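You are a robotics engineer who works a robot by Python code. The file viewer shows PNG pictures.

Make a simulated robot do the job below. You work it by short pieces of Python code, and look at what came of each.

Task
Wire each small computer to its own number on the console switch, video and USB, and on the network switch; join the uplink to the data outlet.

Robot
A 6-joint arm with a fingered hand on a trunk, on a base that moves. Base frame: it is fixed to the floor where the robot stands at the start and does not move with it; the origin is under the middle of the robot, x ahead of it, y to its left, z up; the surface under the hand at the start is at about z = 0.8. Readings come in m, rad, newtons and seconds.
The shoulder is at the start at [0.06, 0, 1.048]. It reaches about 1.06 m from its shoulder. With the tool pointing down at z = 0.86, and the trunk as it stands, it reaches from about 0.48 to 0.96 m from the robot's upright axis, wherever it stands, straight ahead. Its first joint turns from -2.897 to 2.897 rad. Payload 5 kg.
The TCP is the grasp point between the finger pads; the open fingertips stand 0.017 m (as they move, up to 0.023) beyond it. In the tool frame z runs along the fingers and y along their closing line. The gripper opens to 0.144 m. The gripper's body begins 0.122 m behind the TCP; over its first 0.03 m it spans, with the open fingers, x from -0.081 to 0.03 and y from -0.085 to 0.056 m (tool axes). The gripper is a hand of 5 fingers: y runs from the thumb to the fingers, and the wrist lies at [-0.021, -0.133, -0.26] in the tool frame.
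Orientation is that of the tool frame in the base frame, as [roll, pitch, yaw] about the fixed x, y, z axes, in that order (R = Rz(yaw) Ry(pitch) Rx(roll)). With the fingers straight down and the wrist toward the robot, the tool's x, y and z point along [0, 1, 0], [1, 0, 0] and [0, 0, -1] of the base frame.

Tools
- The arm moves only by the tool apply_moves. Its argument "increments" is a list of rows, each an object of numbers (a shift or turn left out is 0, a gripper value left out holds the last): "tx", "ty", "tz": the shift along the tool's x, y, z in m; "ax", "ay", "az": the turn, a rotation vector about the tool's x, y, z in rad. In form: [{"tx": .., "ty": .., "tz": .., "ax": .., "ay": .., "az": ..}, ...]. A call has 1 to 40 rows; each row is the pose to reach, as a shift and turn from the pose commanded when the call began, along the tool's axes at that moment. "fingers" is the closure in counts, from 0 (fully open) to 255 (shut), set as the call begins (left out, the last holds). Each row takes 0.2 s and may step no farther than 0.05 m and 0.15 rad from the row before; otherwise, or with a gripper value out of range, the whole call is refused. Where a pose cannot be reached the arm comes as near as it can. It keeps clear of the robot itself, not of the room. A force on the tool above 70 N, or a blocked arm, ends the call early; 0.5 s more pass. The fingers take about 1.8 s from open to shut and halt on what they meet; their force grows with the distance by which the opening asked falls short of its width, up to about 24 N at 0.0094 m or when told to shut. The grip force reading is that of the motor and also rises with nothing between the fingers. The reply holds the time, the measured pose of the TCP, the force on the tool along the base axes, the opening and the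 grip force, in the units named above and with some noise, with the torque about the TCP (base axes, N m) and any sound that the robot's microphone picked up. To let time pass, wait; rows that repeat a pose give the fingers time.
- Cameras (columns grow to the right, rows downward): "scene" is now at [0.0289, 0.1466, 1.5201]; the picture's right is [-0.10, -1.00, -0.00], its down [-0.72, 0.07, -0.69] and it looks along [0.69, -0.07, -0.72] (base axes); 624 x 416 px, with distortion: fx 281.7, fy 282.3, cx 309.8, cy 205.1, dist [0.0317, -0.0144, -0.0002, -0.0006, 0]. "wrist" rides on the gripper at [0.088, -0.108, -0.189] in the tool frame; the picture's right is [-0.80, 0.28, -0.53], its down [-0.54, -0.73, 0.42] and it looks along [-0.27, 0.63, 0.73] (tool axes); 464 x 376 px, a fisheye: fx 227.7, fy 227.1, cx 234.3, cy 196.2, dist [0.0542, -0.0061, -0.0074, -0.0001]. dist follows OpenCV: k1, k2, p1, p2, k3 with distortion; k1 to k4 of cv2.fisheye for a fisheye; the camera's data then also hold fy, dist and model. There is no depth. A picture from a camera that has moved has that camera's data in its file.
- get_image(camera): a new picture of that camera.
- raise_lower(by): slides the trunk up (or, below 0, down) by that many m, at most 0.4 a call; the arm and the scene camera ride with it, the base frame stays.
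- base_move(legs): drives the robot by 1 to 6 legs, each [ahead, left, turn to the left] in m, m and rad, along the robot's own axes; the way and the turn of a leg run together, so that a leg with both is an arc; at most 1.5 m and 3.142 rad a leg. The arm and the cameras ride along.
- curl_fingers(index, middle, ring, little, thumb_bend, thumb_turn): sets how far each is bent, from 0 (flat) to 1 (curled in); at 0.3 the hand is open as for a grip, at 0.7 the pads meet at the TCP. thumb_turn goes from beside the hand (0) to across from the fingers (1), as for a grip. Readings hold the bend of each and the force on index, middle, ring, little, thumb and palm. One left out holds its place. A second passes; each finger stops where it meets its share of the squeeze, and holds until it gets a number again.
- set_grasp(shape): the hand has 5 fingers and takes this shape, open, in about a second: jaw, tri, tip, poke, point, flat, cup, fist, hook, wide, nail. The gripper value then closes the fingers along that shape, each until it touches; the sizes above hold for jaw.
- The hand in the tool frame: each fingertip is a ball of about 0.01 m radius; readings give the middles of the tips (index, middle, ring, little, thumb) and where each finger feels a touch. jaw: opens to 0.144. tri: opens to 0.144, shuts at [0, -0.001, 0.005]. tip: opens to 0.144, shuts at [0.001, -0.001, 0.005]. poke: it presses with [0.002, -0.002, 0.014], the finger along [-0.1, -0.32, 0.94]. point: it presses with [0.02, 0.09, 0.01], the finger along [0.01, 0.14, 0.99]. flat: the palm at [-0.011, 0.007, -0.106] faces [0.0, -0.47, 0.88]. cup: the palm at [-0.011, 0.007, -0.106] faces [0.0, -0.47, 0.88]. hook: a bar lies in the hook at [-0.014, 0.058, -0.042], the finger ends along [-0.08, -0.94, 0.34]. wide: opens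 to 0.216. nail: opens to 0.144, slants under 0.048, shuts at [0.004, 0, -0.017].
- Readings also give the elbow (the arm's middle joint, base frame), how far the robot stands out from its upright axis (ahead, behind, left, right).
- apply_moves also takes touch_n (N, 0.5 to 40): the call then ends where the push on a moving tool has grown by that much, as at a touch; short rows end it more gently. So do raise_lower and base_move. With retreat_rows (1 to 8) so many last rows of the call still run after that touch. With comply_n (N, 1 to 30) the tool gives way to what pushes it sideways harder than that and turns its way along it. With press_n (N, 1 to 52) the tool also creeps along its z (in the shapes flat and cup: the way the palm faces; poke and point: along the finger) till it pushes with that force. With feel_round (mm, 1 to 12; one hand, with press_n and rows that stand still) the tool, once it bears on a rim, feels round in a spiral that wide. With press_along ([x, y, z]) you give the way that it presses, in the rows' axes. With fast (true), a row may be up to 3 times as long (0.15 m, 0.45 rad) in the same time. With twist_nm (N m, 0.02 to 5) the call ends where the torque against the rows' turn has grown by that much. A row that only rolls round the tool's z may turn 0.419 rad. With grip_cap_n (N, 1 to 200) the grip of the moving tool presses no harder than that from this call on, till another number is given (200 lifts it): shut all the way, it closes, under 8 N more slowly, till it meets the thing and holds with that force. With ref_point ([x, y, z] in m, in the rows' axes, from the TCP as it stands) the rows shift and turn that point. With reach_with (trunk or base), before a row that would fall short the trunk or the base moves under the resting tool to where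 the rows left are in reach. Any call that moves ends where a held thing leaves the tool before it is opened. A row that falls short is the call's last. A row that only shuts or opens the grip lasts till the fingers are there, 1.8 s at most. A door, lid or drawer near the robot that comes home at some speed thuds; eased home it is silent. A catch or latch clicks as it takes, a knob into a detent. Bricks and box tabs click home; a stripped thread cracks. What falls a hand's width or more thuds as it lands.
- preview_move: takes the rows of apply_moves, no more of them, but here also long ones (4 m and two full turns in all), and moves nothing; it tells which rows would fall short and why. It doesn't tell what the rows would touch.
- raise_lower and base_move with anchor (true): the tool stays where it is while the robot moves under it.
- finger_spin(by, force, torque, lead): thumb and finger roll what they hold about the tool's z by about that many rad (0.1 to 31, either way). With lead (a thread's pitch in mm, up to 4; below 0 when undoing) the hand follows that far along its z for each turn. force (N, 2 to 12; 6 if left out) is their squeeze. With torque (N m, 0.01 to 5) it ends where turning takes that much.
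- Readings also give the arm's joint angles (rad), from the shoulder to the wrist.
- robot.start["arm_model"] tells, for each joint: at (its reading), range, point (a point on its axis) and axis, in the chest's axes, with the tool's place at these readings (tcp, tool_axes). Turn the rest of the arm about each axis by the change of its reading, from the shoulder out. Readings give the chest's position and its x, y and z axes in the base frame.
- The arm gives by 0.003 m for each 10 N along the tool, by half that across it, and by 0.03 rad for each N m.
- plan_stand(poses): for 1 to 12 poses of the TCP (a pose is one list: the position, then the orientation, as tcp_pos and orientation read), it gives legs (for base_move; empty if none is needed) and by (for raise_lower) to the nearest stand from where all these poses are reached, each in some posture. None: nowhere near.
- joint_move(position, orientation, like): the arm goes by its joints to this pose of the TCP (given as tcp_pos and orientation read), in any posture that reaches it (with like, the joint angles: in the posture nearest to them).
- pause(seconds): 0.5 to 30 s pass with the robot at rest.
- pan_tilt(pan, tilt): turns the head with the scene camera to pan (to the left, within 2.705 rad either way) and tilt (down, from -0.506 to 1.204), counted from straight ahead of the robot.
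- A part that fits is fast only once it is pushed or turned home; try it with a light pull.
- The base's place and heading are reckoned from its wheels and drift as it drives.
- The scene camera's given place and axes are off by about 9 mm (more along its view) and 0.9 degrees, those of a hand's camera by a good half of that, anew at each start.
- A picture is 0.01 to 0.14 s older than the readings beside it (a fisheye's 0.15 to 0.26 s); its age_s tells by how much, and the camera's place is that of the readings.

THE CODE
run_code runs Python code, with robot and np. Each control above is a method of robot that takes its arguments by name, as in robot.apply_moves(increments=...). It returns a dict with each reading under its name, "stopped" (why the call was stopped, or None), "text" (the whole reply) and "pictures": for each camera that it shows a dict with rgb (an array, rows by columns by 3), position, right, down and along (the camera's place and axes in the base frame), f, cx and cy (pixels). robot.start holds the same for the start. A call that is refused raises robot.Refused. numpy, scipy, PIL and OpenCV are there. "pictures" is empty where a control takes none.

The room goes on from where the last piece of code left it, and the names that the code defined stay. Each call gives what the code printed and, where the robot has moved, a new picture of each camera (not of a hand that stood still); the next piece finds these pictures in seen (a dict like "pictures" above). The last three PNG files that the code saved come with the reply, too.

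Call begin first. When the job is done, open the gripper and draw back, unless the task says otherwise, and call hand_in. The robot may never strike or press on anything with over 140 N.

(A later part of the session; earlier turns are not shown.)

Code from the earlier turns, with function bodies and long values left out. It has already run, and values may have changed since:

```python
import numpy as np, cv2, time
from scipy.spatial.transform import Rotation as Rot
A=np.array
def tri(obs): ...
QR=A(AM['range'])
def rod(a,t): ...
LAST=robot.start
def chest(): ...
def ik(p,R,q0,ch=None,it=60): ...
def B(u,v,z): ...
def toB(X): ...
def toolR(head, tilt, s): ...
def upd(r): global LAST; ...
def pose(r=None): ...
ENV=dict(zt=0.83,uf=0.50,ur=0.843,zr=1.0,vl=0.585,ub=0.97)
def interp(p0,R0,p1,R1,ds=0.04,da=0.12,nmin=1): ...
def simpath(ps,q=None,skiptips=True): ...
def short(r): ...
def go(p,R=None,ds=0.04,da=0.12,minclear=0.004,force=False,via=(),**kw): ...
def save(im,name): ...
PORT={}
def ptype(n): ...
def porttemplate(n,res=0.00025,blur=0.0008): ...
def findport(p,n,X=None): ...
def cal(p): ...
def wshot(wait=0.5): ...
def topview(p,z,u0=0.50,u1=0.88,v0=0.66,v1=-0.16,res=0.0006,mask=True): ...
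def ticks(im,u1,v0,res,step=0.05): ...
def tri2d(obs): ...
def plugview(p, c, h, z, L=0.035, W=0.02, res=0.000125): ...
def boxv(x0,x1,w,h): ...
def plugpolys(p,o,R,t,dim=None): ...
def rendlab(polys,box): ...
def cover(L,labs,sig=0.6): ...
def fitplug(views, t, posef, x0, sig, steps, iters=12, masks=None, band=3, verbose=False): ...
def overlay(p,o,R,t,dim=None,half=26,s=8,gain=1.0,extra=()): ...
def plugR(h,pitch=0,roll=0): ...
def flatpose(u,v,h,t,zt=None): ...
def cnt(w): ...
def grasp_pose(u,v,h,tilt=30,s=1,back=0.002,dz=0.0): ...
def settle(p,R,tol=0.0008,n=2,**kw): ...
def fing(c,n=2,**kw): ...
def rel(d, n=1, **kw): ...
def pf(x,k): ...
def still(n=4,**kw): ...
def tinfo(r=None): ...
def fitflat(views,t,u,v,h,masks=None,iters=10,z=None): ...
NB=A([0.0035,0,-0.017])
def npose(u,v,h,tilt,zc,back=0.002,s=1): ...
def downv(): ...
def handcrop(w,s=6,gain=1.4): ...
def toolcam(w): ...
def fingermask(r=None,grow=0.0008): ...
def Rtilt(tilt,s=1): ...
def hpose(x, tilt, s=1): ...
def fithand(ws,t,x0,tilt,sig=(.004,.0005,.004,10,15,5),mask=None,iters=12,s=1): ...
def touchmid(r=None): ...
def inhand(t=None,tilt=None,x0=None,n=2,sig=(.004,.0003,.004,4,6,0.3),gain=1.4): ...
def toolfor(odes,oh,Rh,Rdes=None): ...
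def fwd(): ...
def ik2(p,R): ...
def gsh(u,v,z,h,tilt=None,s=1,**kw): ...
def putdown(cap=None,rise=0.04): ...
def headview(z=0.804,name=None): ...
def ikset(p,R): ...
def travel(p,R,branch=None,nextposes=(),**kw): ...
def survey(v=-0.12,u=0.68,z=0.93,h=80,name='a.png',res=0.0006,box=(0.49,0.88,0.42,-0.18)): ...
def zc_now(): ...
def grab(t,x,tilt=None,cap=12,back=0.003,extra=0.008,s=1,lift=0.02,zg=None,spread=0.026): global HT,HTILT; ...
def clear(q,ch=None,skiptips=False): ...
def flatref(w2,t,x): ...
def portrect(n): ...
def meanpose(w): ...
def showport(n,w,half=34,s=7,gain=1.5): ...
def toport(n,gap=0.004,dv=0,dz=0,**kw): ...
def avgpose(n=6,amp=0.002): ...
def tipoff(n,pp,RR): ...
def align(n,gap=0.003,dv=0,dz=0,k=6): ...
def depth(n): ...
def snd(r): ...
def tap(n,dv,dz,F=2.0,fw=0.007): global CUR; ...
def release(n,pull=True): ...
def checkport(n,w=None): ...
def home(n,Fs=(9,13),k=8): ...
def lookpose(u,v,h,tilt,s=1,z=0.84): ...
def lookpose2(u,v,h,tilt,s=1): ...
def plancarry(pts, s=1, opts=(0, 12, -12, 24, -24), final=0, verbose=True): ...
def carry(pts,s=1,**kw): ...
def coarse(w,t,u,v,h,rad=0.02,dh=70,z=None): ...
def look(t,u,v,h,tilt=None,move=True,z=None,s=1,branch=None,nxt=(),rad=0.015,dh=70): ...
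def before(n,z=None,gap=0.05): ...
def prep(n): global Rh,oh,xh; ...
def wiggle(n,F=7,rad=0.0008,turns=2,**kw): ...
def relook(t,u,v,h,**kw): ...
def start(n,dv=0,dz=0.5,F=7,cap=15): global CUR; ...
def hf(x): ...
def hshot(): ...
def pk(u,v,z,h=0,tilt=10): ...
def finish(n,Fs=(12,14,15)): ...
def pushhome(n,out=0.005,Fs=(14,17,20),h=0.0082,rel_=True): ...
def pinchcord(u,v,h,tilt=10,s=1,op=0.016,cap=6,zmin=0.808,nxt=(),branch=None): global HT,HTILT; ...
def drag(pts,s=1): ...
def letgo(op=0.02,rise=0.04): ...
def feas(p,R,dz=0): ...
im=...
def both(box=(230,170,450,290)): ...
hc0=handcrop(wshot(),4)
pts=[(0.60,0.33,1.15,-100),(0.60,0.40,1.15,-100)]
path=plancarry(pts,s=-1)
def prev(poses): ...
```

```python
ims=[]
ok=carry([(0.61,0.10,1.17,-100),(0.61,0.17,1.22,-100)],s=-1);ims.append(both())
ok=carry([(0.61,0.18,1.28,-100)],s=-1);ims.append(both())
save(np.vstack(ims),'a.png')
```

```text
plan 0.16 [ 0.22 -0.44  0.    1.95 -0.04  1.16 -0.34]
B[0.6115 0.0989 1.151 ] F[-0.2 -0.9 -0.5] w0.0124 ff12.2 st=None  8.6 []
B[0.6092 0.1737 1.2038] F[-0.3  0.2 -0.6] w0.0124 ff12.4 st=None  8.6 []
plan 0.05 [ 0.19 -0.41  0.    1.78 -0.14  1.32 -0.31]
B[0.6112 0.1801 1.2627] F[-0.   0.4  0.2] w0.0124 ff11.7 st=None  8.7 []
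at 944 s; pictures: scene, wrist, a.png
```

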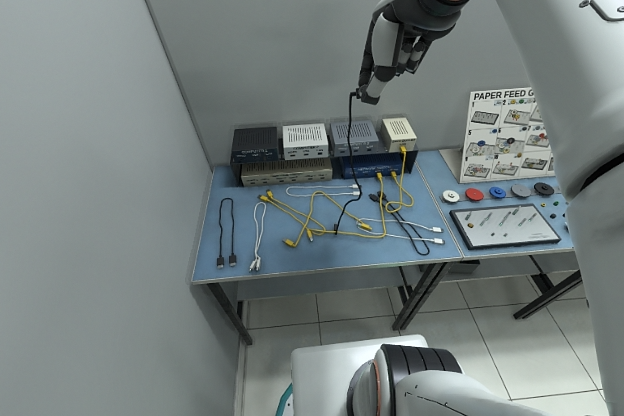

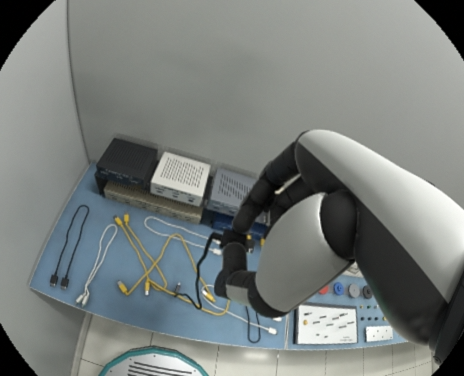

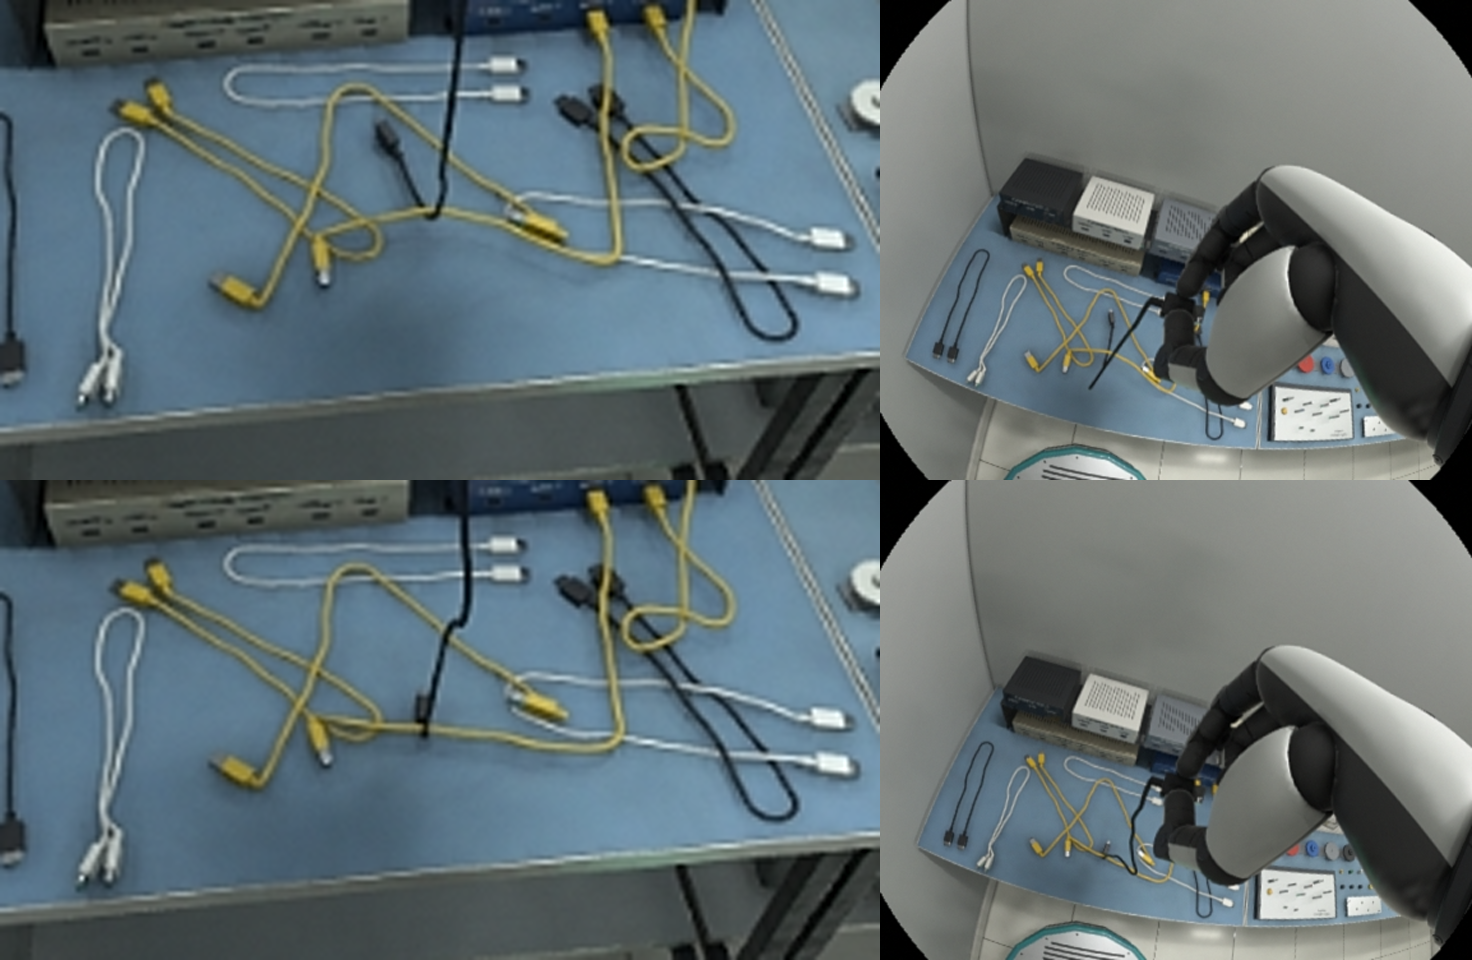

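```python
ims=[]
ok=carry([(0.60,0.18,1.31,-100)],s=-1);ims.append(both())
ok=carry([(0.59,0.18,1.345,-100)],s=-1);ims.append(both())
save(np.vstack(ims),'a.png')
```

```text
plan 0.05 [ 0.2  -0.41  0.    1.7  -0.18  1.42 -0.33]
B[0.5986 0.1809 1.2941] F[-0.5 -0.5 -0.4] w0.0124 ff12.6 st=None  8.8 []
plan 0.06 [ 0.2  -0.39  0.    1.6  -0.22  1.53 -0.36]
B[0.5888 0.1813 1.3284] F[ 0.3  0.6 -0.2] w0.0124 ff11.7 st=None  8.7 []
at 947 s; pictures: scene, wrist, a.png
```

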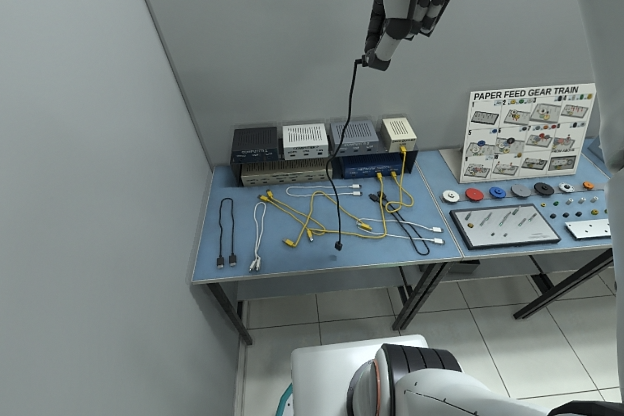

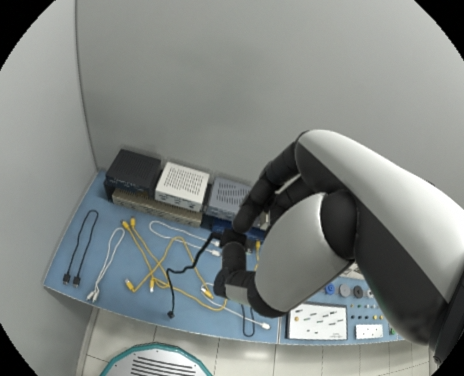

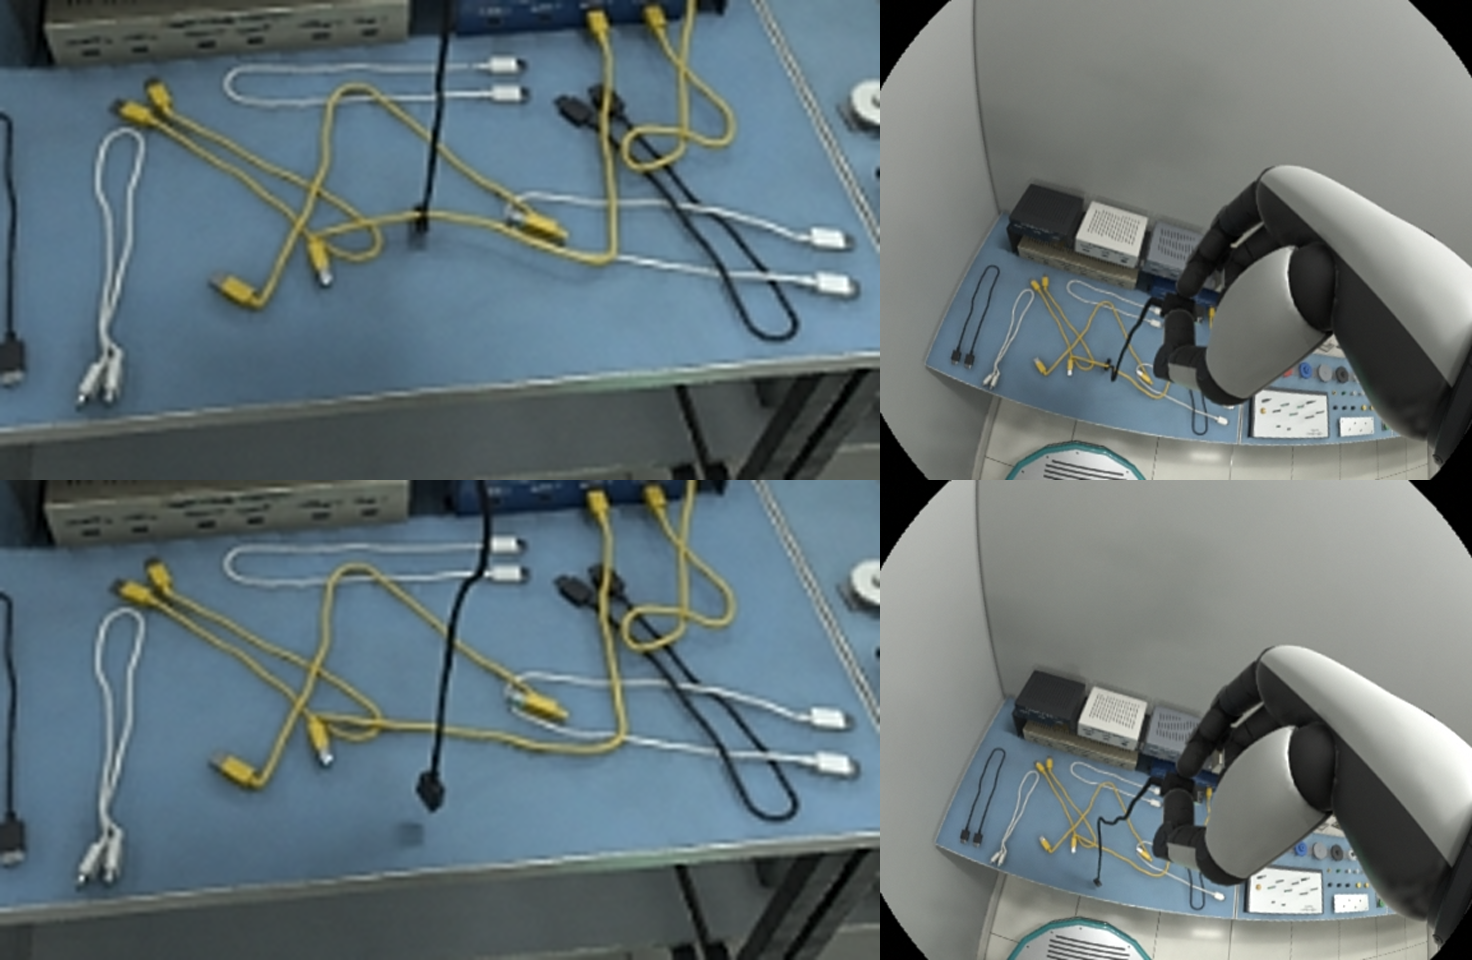

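```python
h=hshot();w=wshot()
X,e=tri([(h,A([338.5,247.5])),(w,A([170.5,315.5]))]);print(toB(X),e,toB(pose()[0]+pose()[1]@NB))
pts=[(0.575,0.385,1.345,-100),(0.575,0.385,1.31,-100),(0.572,0.33,1.28,-100),(0.565,0.22,1.19,-100),(0.56,0.10,1.05,-95),(0.555,-0.02,0.92,-92),(0.55,-0.09,0.85,-90)]
path=plancarry(pts,s=-1)
print(prev(path))
```

```text
[0.546  0.2083 0.8514] [0.02947726018269019, 0.02872007763134622] [0.5886 0.1803 1.3457]
plan 0.49 [ 0.98  0.28  0.    2.2   0.83  0.9  -1.95]
would fall short: row 4, 5, 6, 7 (row 4: the arm would meet the robot's body; short by 0.032 m and 0.0 rad; another posture of the arm reaches the last pose; with reach_with the robot looks for a place from which the rows are in reach)
fingertips at the last pose, as now bent (base frame): [[0.521, -0.237, 0.848], [0.494, -0.263, 0.909], [0.484, -0.287, 0.912], [0.478, -0.304, 0.916], [0.488, -0.228, 0.85]]
at 951 s; pictures: scene, wrist
```

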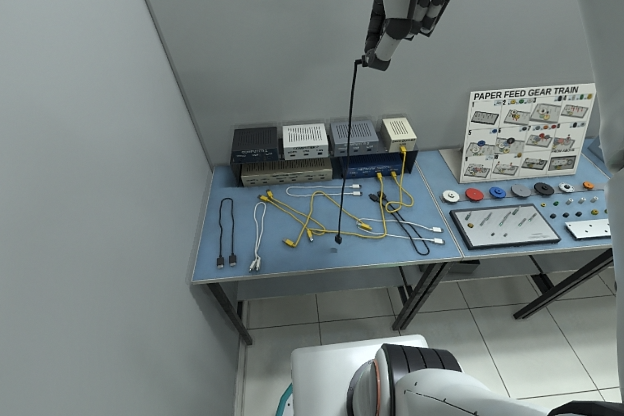

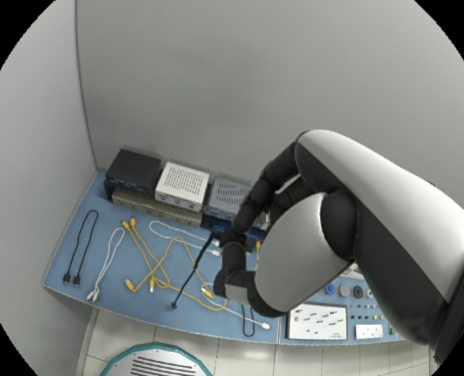

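```python
def hp(u,v,z,h,tilt,s,roll=0):
    R=rod(plugR(h)[:,0],np.radians(roll))@toolR(h,tilt,s);return B(u,v,z)-R@NB,R
def chk(path,verbose=True):
    p0,R0=pose();ps=[]
    for p,R in path: ps+=interp(p0,R0,p,R,0.03,0.1);p0,R0=p,R
    ok,q,w,mj=simpath(ps);t=prev(ps[::max(1,len(ps)//38+1)]+[ps[-1]])
    if verbose: print(ok,np.round(q,2),w,round(mj,2),t.split('fingertips')[0][:200])
    return ok and w[0]>0 and mj<0.6 and t.startswith('every')
for hh,ro in [(-90,-20),(-90,20),(-60,0),(-60,-15),(-60,15),(-45,0)]:
    path=[hp(0.575,0.37,1.345,hh,-15,-1,ro),hp(0.575,0.37,1.31,hh,-15,-1,ro),hp(0.572,0.32,1.28,hh,-15,-1,ro),hp(0.565,0.21,1.19,hh,-15,-1,ro),hp(0.56,0.09,1.05,hh,-15,-1,ro),hp(0.555,-0.03,0.92,hh,-15,-1,ro/2),hp(0.55,-0.09,0.85,-90,-15,-1,0)]
    print(hh,ro,chk(path))
```

```text
True [ 0.98  0.28  0.    2.2   0.83  0.9  -1.95] (0.07177998166543242, 'table', 1) 0.14 every row is in reach

-90 -20 True
False [ 0.71 -0.58  0.    2.56  0.93  0.97 -1.61] ('ikfail', 22, 33, [0.76, -0.51, 0.0, 2.57, 0.98, 1.0, -1.74]) 0.21 would fall short: row 10, 11, 12, 13, 14, 15, 16, 17, 18, 19, 20, 21, 22, 23, 24, 25, 26, 27, 28, 29, 30, 31, 32, 33, 34 (row 10: the arm would meet the robot's body; short by 0.011 m and 0.0 rad; ano
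-90 20 False
True [ 0.98  0.28  0.    2.2   0.83  0.9  -1.95] (0.07178263453101083, 'table', 1) 0.09 every row is in reach

-60 0 True
True [ 0.98  0.28  0.    2.2   0.83  0.9  -1.95] (0.07178476111227353, 'table', 1) 0.11 every row is in reach

-60 -15 True
True [ 0.98  0.28  0.    2.2   0.83  0.9  -1.95] (0.0717805198084604, 'table', 1) 0.12 every row is in reach

-60 15 True
True [ 0.98  0.28  0.    2.2   0.83  0.9  -1.95] (0.071782707349443, 'table', 1) 0.09 every row is in reach

-45 0 True
at 951 s; pictures: scene, wrist
```

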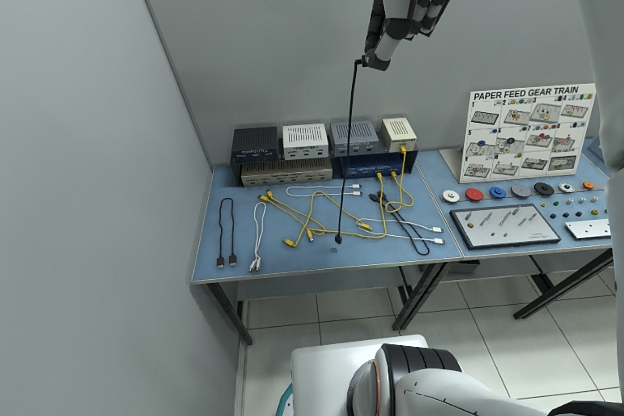

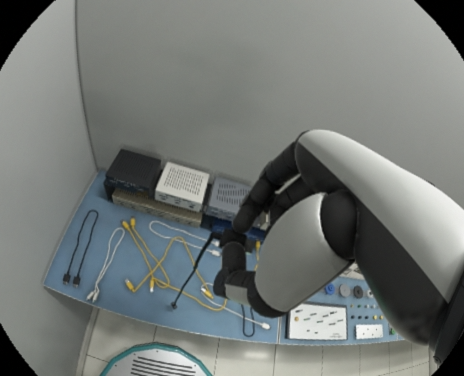

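```python
def run(path,ds=0.015,da=0.08,shots=(),minclear=-0.004,ff=0.8):
    ims=[]
    for k,(p,R) in enumerate(path):
        r=go(p,R,ds=ds,da=da,minclear=minclear);print(k,short(r),r['finger forces'][0],snd(r))
        if k in shots: ims.append(both())
        if r['stopped'] or r['finger forces'][0]<ff or np.linalg.norm(pose()[0]-p)>0.006: print('!! stop',r['stopped']);ims.append(both());break
    if ims: save(np.vstack(ims[-3:]),'a.png')
hh,ro=-80,-15
path=[hp(0.575,0.30,1.345,hh,-15,-1,ro),hp(0.575,0.30,1.315,hh,-15,-1,ro),hp(0.57,0.24,1.275,hh,-15,-1,ro),hp(0.565,0.15,1.18,hh,-15,-1,ro)]
if chk(path):
    run(path[:1],ds=0.008);robot.pause(seconds=2.5);still(1);run(path[1:],shots=(0,1,2))
```

```text
True [ 0.35 -0.28  0.    1.86 -0.08  1.58 -0.91] (0.30813293861055935, 'lwall', 8) 0.08 every row is in reach

0 B[0.5724 0.2997 1.3283] F[ 1.1 -0.1  0.5] w0.0125 ff11.5 st=None  9.4 []
0 B[0.5706 0.3005 1.2982] F[ 0.2 -1.1  0.7] w0.0125 ff12.0 st=None  9.2 []
1 B[0.5652 0.239  1.2594] F[-0.  -0.3 -1.1] w0.0125 ff11.2 st=None  9.4 []
2 B[0.5602 0.151  1.1642] F[-0.1  0.6  0.8] w0.0125 ff12.9 st=None  9.3 []
at 964 s; pictures: scene, wrist, a.png
```

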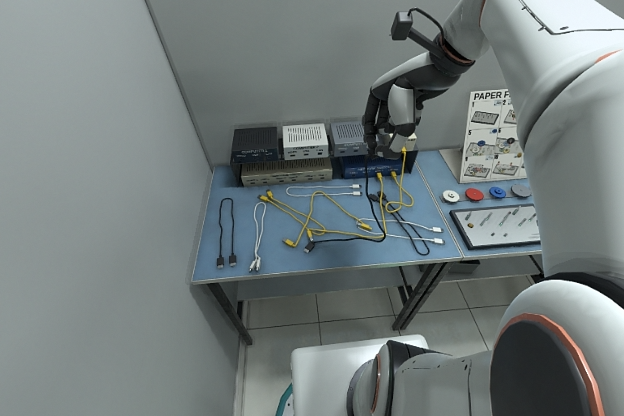

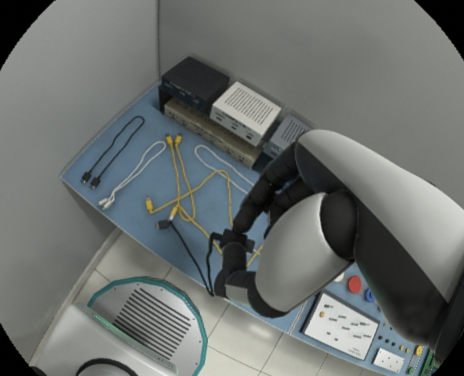

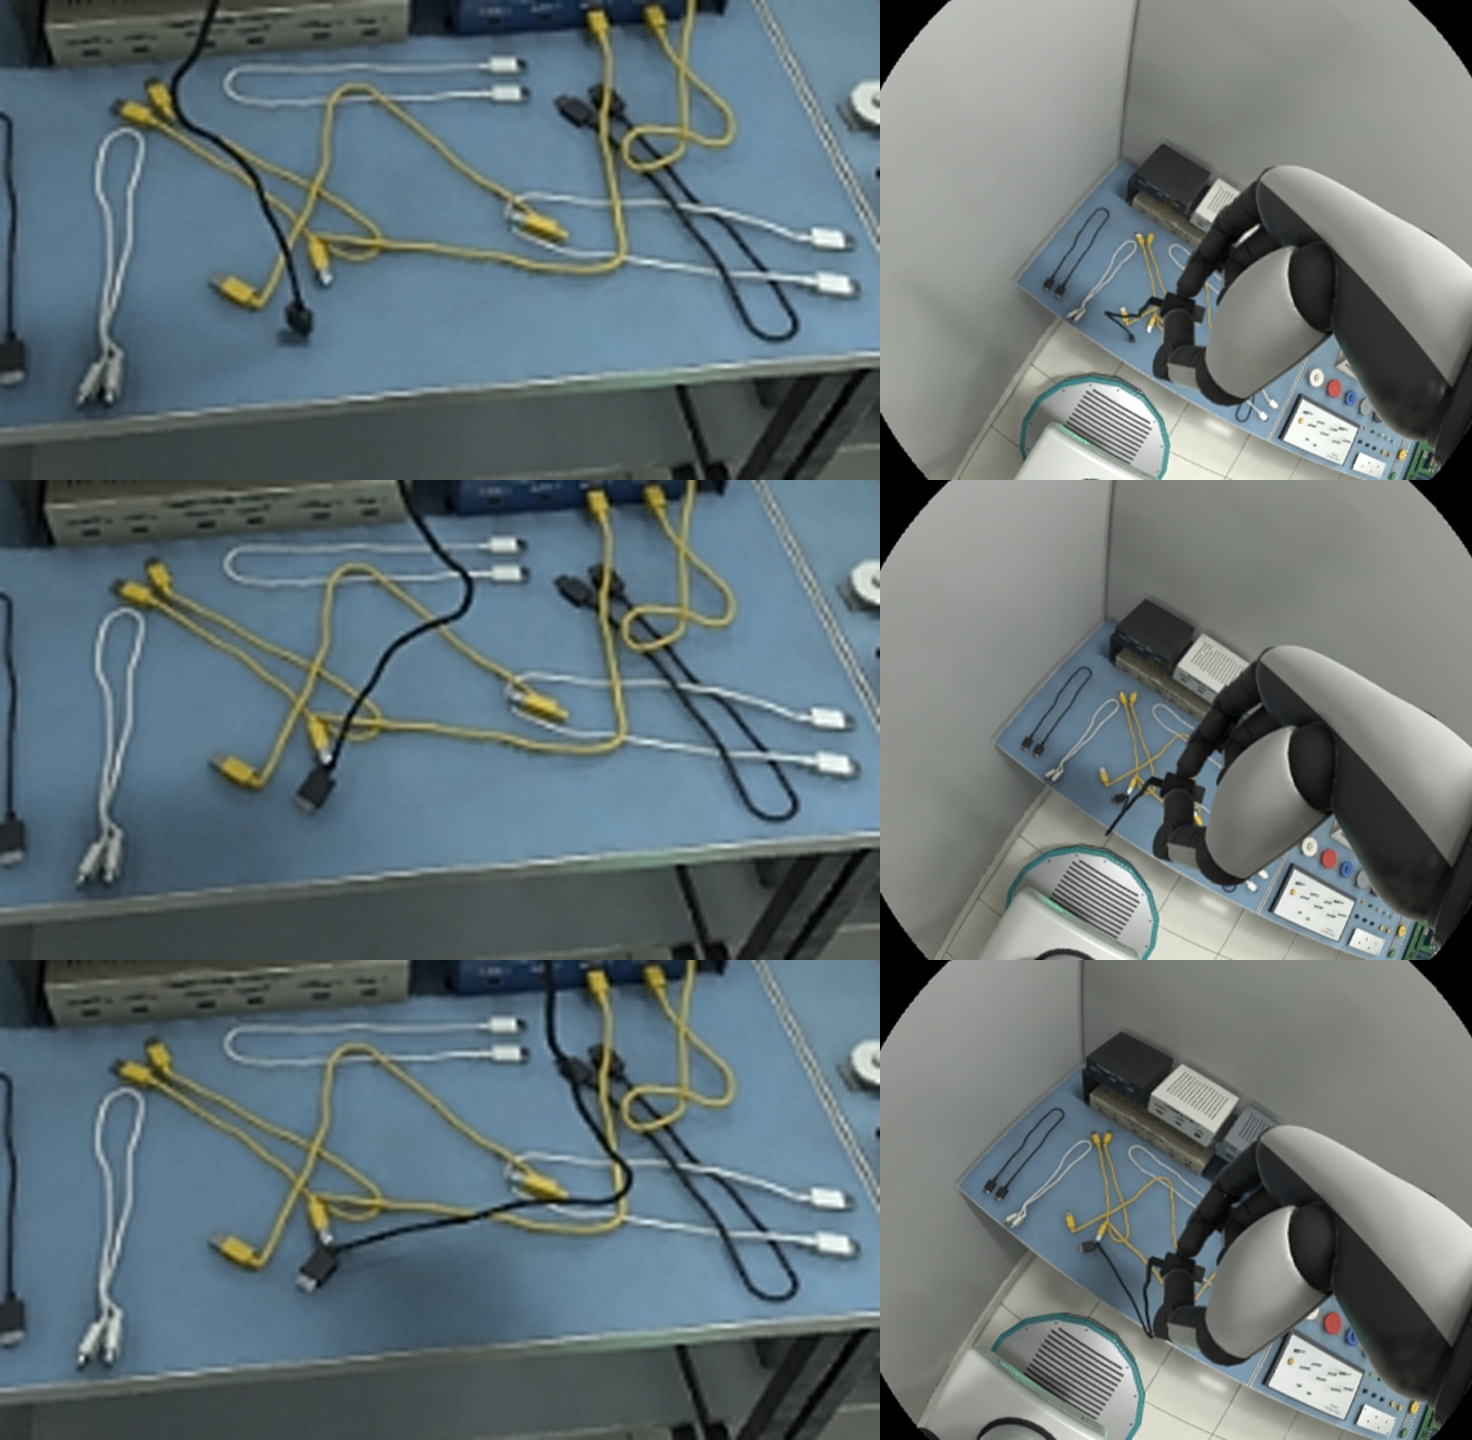

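```python
path=[hp(0.56,0.05,1.07,-75,-15,-1,-12),hp(0.58,-0.03,0.99,-70,-15,-1,-5),hp(0.64,-0.085,0.91,-60,-15,-1,0),hp(0.695,-0.11,0.84,-45,-15,-1,0)]
if chk(path): run(path,shots=(1,3))
```

```text
True [ 0.75  0.82  0.    1.34  0.25  1.53 -2.18] (0.03189919356004445, 'sign', 9) 0.11 every row is in reach

0 B[0.5547 0.051  1.0508] F[-0.2 -0.7 -0.5] w0.0125 ff12.2 st=None  9.2 []
1 B[ 0.5805 -0.0287  0.9732] F[-0.6  0.9  0.5] w0.0125 ff11.7 st=None  9.7 []
2 B[ 0.6387 -0.0857  0.892 ] F[-0.6 -0.1  0.4] w0.0124 ff12.3 st=None  8.5 []
3 B[ 0.6946 -0.1086  0.8234] F[0.3 0.1 0.8] w0.0124 ff12.6 st=None  8.5 []
at 975 s; pictures: scene, wrist, a.png
```

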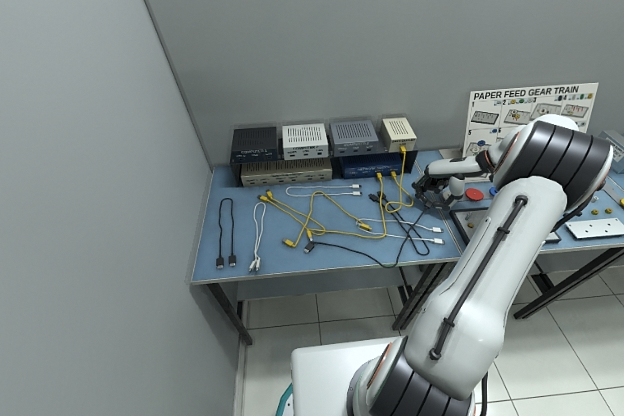

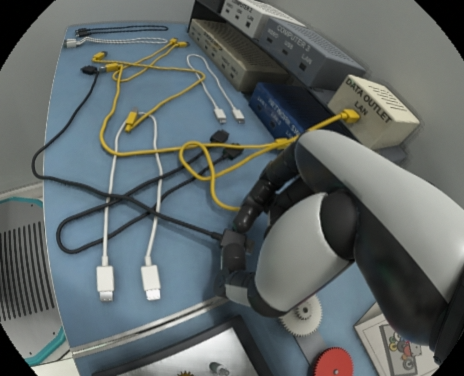

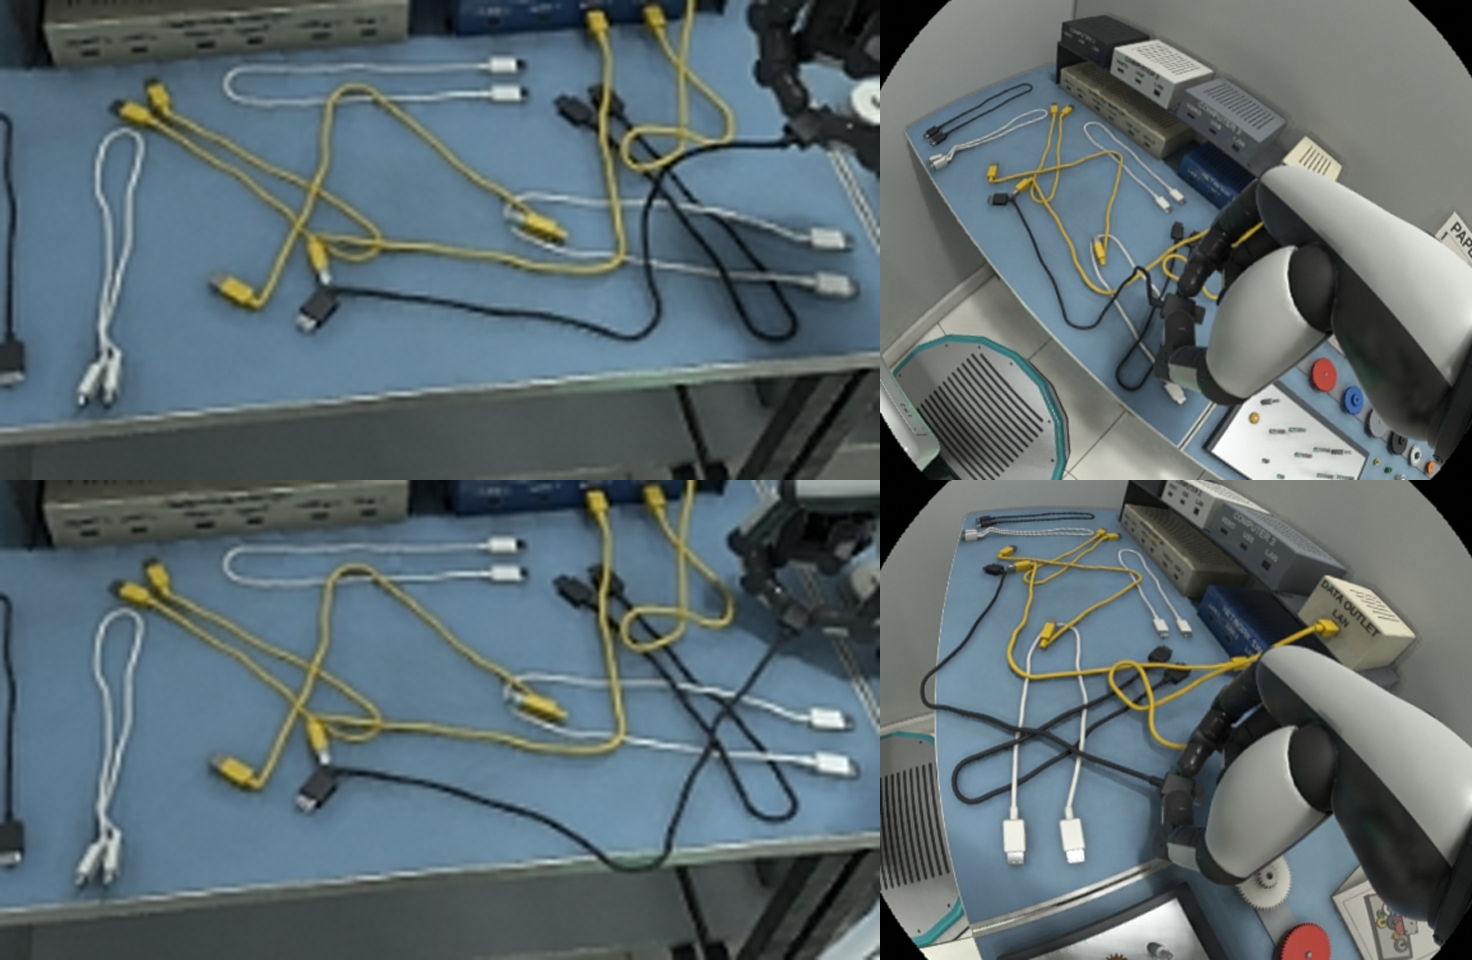

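```python
path=[hp(0.735,-0.105,0.835,-70,-15,-1,0)]
if chk(path):
    run(path);putdown();save(both(),'a.png')
```

```text
True [ 0.73  0.72  0.    1.52  0.56  1.13 -1.82] (0.028707347781707304, 'sign', 5) 0.08 every row is in reach

0 B[ 0.7351 -0.1039  0.8163] F[-0.5 -1.7 -0.9] w0.0124 ff11.6 st=None  8.4 []
put B[ 0.7354 -0.1045  0.7988] F[-0.2  0.1  1.5] w0.01
at 983 s; pictures: scene, wrist, a.png
```

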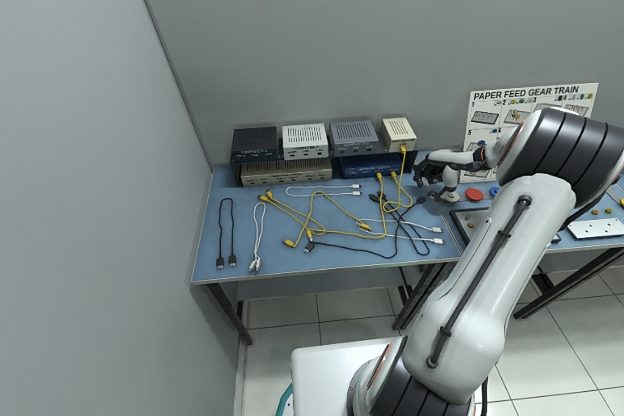

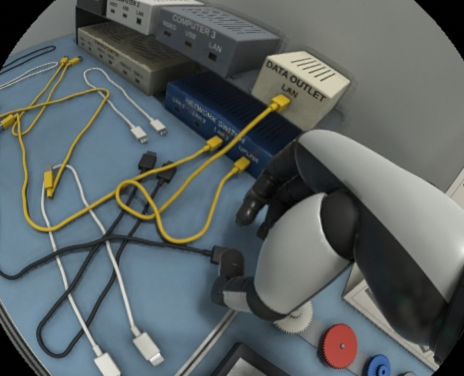

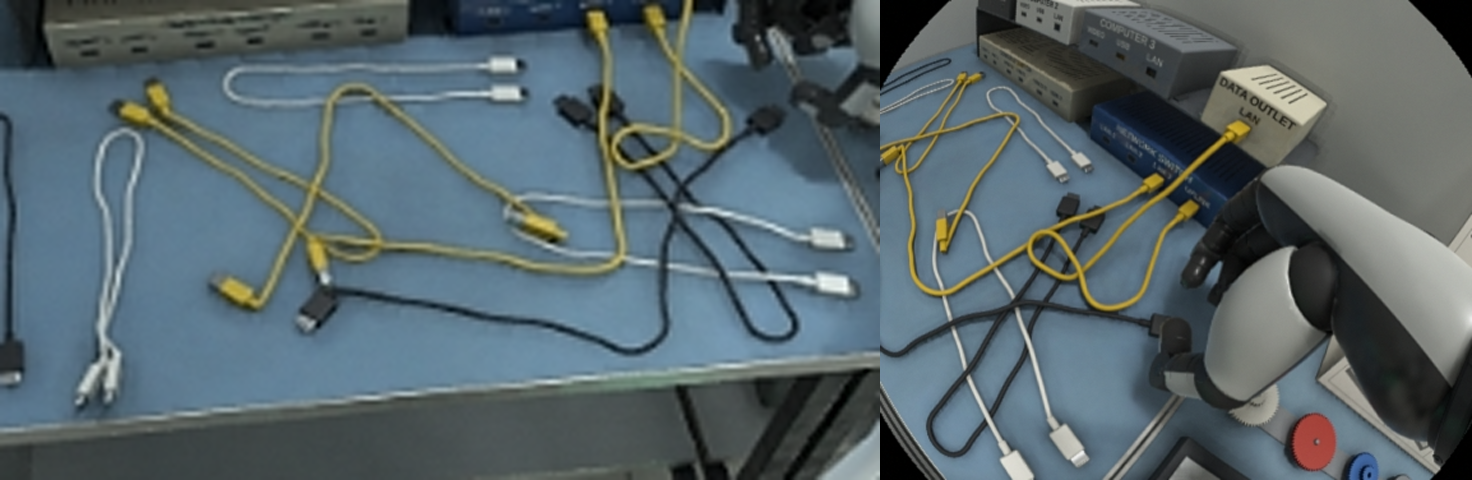

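```python
rel([0,0,0.08],n=3)
x,im,w=look('L',0.606,0.349,48,tilt=25)
save(im,'a.png');save(ticks(topview(w,0.805,0.52,0.86,0.50,0.10,0.0004),0.86,0.50,0.0004),'b.png')
```

```text
Traceback (most recent call last):
  File "code131", line 2, in <module>
    x,im,w=look('L',0.606,0.349,48,tilt=25)
           ~~~~^^^^^^^^^^^^^^^^^^^^^^^^^^^^
  File "code64", line 20, in look
    if move: travel(*lookpose(u,v,h,tilt,s),branch=branch,nextposes=[npose(u,v,h,tilt,0.813,s=s)]+list(nxt),fingers=cnt(0.036))
             ~~~~~~^^^^^^^^^^^^^^^^^^^^^^^^^^^^^^^^^^^^^^^^^^^^^^^^^^^^^^^^^^^^^^^^^^^^^^^^^^^^^^^^^^^^^^^^^^^^^^^^^^^^^^^^^^^^
  File "code42", line 34, in travel
    if not cands: raise RuntimeError('no way')
                  ^^^^^^^^^^^^^^^^^^^^^^^^^^^^
RuntimeError: no way
at 984 s; pictures: scene, wrist
```

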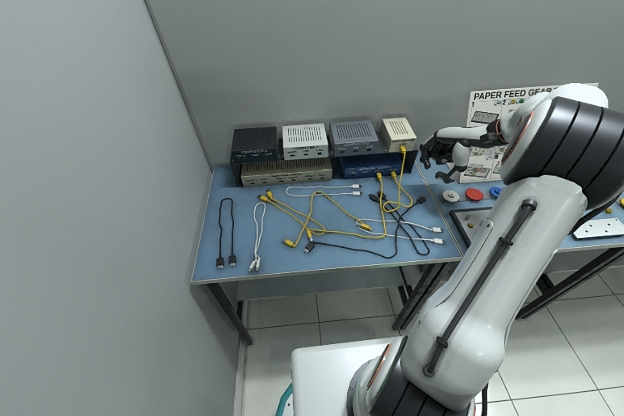

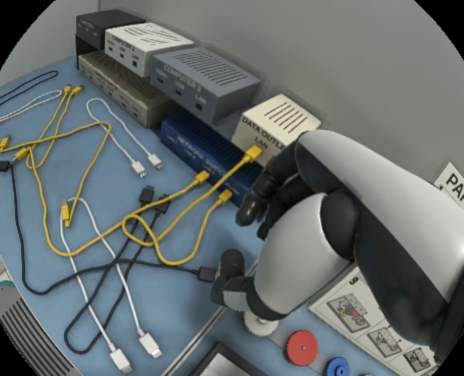

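```python
print(ENV, toB(A(LAST['chest position'])))
```

```text
{'zt': 0.8003, 'uf': 0.51, 'ur': 0.8625, 'zr': 0.968, 'vl': 0.665, 'ub': 1.03} [0.1194 0.1637 1.0477]
at 984 s; pictures: none, as the robot has not moved
```

```python
print(QR.T)
c0,Rc0=chest()
def reach(p,R,dz):
    ch=(c0+[0,0,dz],Rc0);best=[]
    for s in [[0,0.3,0,2.0,a,b,c] for a,b,c in [(2,-1,0),(-2,-1,0),(0,-1,0),(1,1,-2),(-1,1,2),(2.5,-1,-2.5),(-1,1,0),(1,-1,2),(2.5,-2,0)]]:
        q,e=ik(p,R,s,ch,it=30)
        if e<5e-4 and abs(q[0])<1.6 and clear(q,ch,skiptips=True)[0]>0: best.append(q)
    return best
import time;t0=time.time()
for dz in (0.12,0,-0.15,-0.3):
    print('dz',dz)
    for u,v in [(0.56,0.3),(0.61,0.35),(0.66,0.25),(0.56,0.45),(0.56,0.05)]:
        print(u,v,''.join('#' if reach(*npose(u,v,h,25,0.813),dz) else '.' for h in range(-180,180,20)))
    print('ports',[(n,len(reach(*npose(0.845,toB(PORT[n])[1],0,25,PORT[n][2]+0.008),dz))) for n in ['N2','K3U','K2V','K1V','P3L','P2L','P1V']],time.time()-t0)
```

```text
[[-2.8623 -1.4661  0.      0.0349 -2.8623 -2.8623 -3.002 ]
 [ 2.8623  2.0595  0.      2.5656  2.8623  2.8623  3.002 ]]
dz 0.12
0.56 0.3 ######..###...####
0.61 0.35 ######..##########
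0.66 0.25 ##################
0.56 0.45 ######...#########
0.56 0.05 ####..###....#####
ports [('N2', 7), ('K3U', 7), ('K2V', 7), ('K1V', 7), ('P3L', 7), ('P2L', 7), ('P1V', 0)] 7.4850969314575195
dz 0
0.56 0.3 ######.####....###
0.61 0.35 ############..####
0.66 0.25 ##################
0.56 0.45 ######...####.####
0.56 0.05 #########....#####
ports [('N2', 7), ('K3U', 7), ('K2V', 7), ('K1V', 7), ('P3L', 8), ('P2L', 8), ('P1V', 0)] 15.81961727142334
dz -0.15
0.56 0.3 ###########...####
0.61 0.35 ##################
0.66 0.25 ##################
0.56 0.45 ######...#########
0.56 0.05 #########....#####
ports [('N2', 8), ('K3U', 8), ('K2V', 8), ('K1V', 2), ('P3L', 8), ('P2L', 8), ('P1V', 0)] 22.922107934951782
dz -0.3
0.56 0.3 ###...############
0.61 0.35 ##.....###########
0.66 0.25 ##....############
0.56 0.45 ###......#########
0.56 0.05 #...##############
ports [('N2', 8), ('K3U', 8), ('K2V', 2), ('K1V', 2), ('P3L', 3), ('P2L', 2), ('P1V', 0)] 31.463764905929565
at 984 s; pictures: none, as the robot has not moved
```

```python
def trunk(dz,anchor=False):
    d=1.0478+dz-LAST['chest position'][2]
    if abs(d)>0.005:
        r=upd(robot.raise_lower(by=float(d),anchor=anchor));print('trunk',short(r),r['chest position'])
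trunk(0.12)
x,im,w=look('L',0.606,0.349,48,tilt=25)
save(im,'a.png');save(ticks(topview(w,0.805,0.52,0.86,0.50,0.10,0.0004),0.86,0.50,0.0004),'b.png')
```

```text
trunk B[ 0.7368 -0.1027  1.0406] F[-0.3 -0.3 -0.4] w0.0288 ff0.1 st=None  [0.1606, 0.1256, 1.1656]
Traceback (most recent call last):
  File "code134", line 6, in <module>
    x,im,w=look('L',0.606,0.349,48,tilt=25)
           ~~~~^^^^^^^^^^^^^^^^^^^^^^^^^^^^
  File "code64", line 20, in look
    if move: travel(*lookpose(u,v,h,tilt,s),branch=branch,nextposes=[npose(u,v,h,tilt,0.813,s=s)]+list(nxt),fingers=cnt(0.036))
             ~~~~~~^^^^^^^^^^^^^^^^^^^^^^^^^^^^^^^^^^^^^^^^^^^^^^^^^^^^^^^^^^^^^^^^^^^^^^^^^^^^^^^^^^^^^^^^^^^^^^^^^^^^^^^^^^^^
  File "code42", line 34, in travel
    if not cands: raise RuntimeError('no way')
                  ^^^^^^^^^^^^^^^^^^^^^^^^^^^^
RuntimeError: no way
at 986 s; pictures: scene, wrist
```

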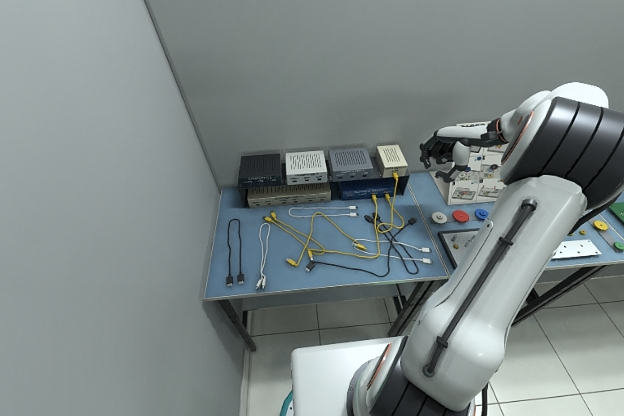

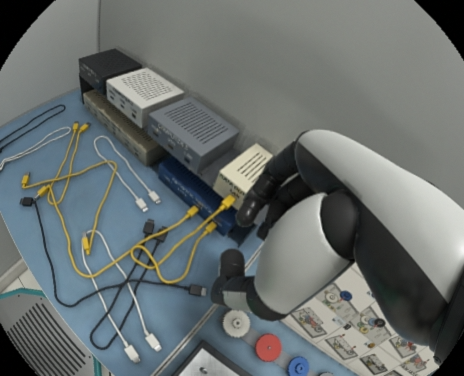

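```python
for nm,ps in [('look25',lookpose(0.606,0.349,48,25)),('look15',lookpose(0.606,0.349,48,15)),('g25 .83',npose(0.606,0.349,48,25,0.83)),('g25',npose(0.606,0.349,48,25,0.813))]:
    print(nm,[np.round(q,2).tolist() for q in ikset(*ps)])
print(LAST['joint angles'])
for n in ['N2']:
    print([np.round(q,2).tolist() for q in ikset(*npose(0.845,toB(PORT[n])[1],0,25,PORT[n][2]+0.008))])
```

```text
look25 [[-0.65, 0.51, 0.0, 2.55, 1.17, -0.83, 0.78], [-0.65, 0.51, 0.0, 2.55, -2.4, 0.83, -2.79]]
look15 [[-0.67, 0.47, 0.0, 2.47, 1.52, -0.72, 0.3]]
g25 .83 [[-0.62, 0.56, 0.0, 2.48, 1.16, -0.82, 0.76], [-0.62, 0.56, 0.0, 2.48, -2.41, 0.82, -2.81]]
g25 [[-0.62, 0.62, 0.0, 2.46, 1.13, -0.85, 0.82], [-0.62, 0.62, 0.0, 2.46, -2.46, 0.85, -2.77]]
[0.73, 0.576, 0.0, 1.471, 0.421, 1.299, -1.705]
[[-0.03, 0.85, 0.0, 1.75, 1.95, -0.79, 0.04], [-0.03, 0.85, 0.0, 1.75, -1.6, 0.79, 2.77]]
at 986 s; pictures: none, as the robot has not moved
```

```python
travel0=travel
def travel(p,R,branch=None,nextposes=(),**kw):
    try: return travel0(p,R,branch=branch,nextposes=nextposes,**kw)
    except RuntimeError as e:
        if str(e)!='no way': raise
    b=toB(p)
    for du,dv,dz in [(0.05,0,0.07),(0.09,0,0.09),(-0.05,0,0.08),(0.04,-0.06,0.08),(-0.06,-0.08,0.1),(0.04,0.08,0.1)]:
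        ps=p+B(du,dv,dz);ok=False
        for q in ikset(ps,R):
            o,q2,w,mj=simpath(interp(ps,R,p,R),q,skiptips=False);ok|=o and w[0]>0.004 and mj<0.6
        if not ok: continue
        try: travel0(ps,R,branch=branch,nextposes=[(p,R)]+list(nextposes),**kw)
        except RuntimeError as e:
            if str(e)!='no way': raise
            continue
        return go(p,R,**kw)
    raise RuntimeError('no way')
x,im,w=look('L',0.606,0.349,48,tilt=25,branch=-1)
save(im,'a.png');save(ticks(topview(w,0.805,0.52,0.86,0.50,0.10,0.0004),0.86,0.50,0.0004),'b.png')
```

```text
jmove B[0.6367 0.3435 0.954 ] F[ 0.1 -0.6 -0.2] w0.0288 ff0.1 st=None  [-0.546, 0.105, 0.0, 2.499, 1.623, -0.595, -0.019]
plug [ 0.6059  0.3477 51.3515] coarse [ 0.605  0.349 46.   ] 0.52 [-0.639, 0.508, 0.0, 2.553, 1.166, -0.829, 0.778]
at 993 s; pictures: scene, wrist, a.png, b.png
```

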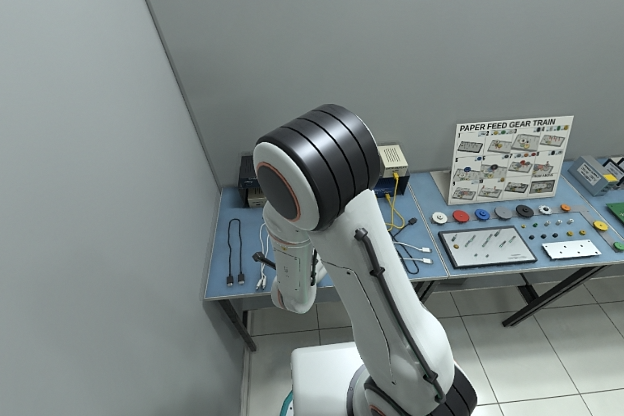

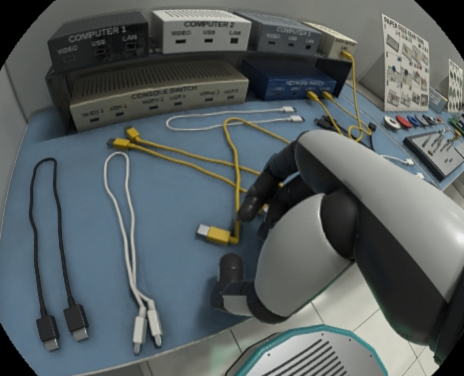

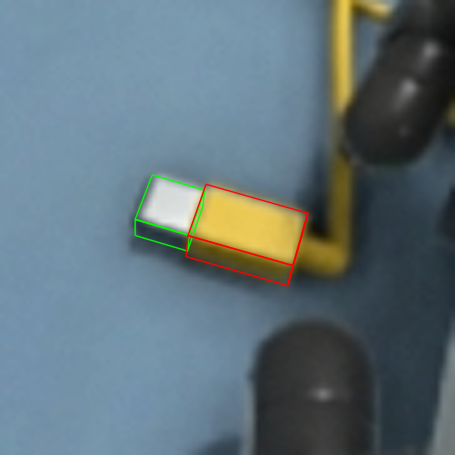

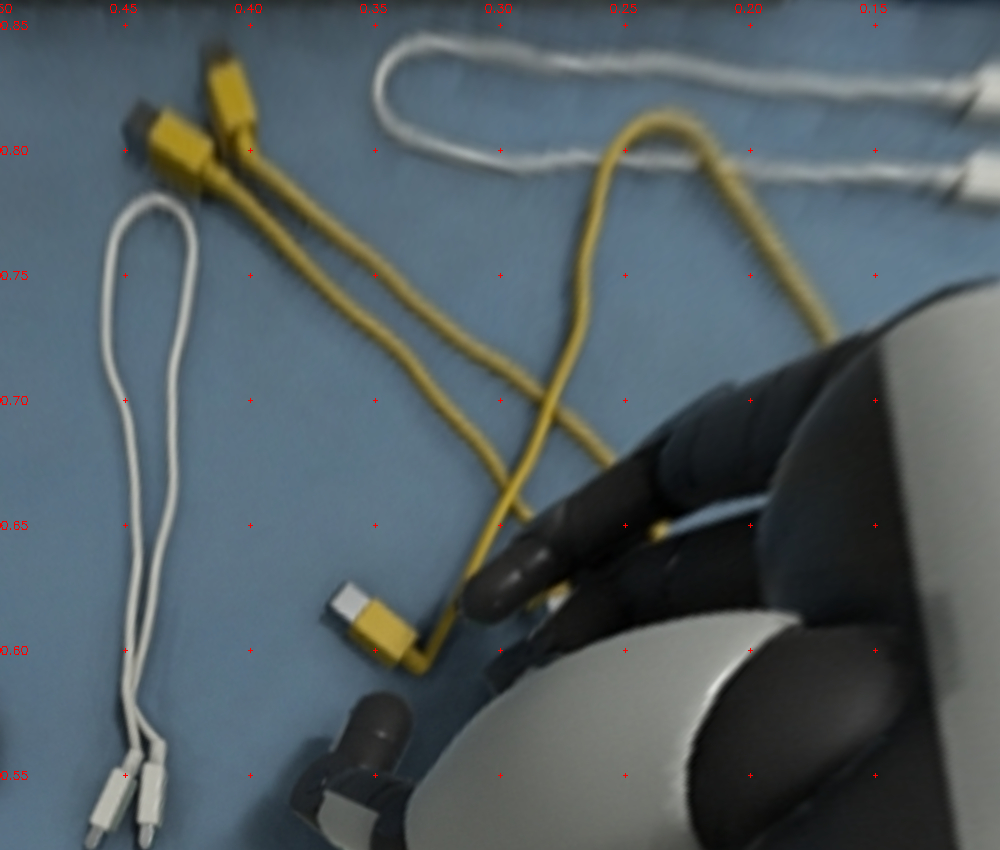

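```python
ws=grab('L',x,tilt=25,s=1,spread=0,lift=0.025,zg=0.8138,back=0.002)
xr,im0=flatref(ws[1],'L',x)
save(np.hstack([handcrop(w_,4) for w_ in ws]),'a.png');save(im0,'b.png')
```

```text
down zc 0.8116 ff[0.0, 0.1, 0.5, 0.0, 1.2, 0.0] tipI[0.0043, 0.0206, -0.0161] tipT[0.0026, -0.0217, -0.0178] touchINone touchT[-0.002, -0.0139, -0.0051]
shut zc 0.8136 B[0.6081 0.3495 0.7967] F[-0.3  0.3  0.2] w0.0073 ff11.5 st=None  ff[10.1, 0.0, 0.0, 0.0, 9.8, 0.1] tipI[0.0041, 0.0128, -0.0169] tipT[0.0027, -0.0155, -0.0178] touchI[0.0025, 0.0057, -0.0124] touchT[0.0012, -0.0078, -0.0138]
up B[0.609  0.3485 0.8232] F[0.8 0.1 0.3] w0.0073 ff12.3 st=None  ff[10.1, 0.0, 0.1, 0.1, 9.8, 0.0] tipI[0.0041, 0.0128, -0.0169] tipT[0.0027, -0.0155, -0.0178] touchI[0.0022, 0.006, -0.0123] touchT[0.0006, -0.0081, -0.0132]
flatref [ 0.0007 -0.0013 -0.0102  0.8421  0.0621 -0.2233]
at 1005 s; pictures: scene, wrist, a.png, b.png
```

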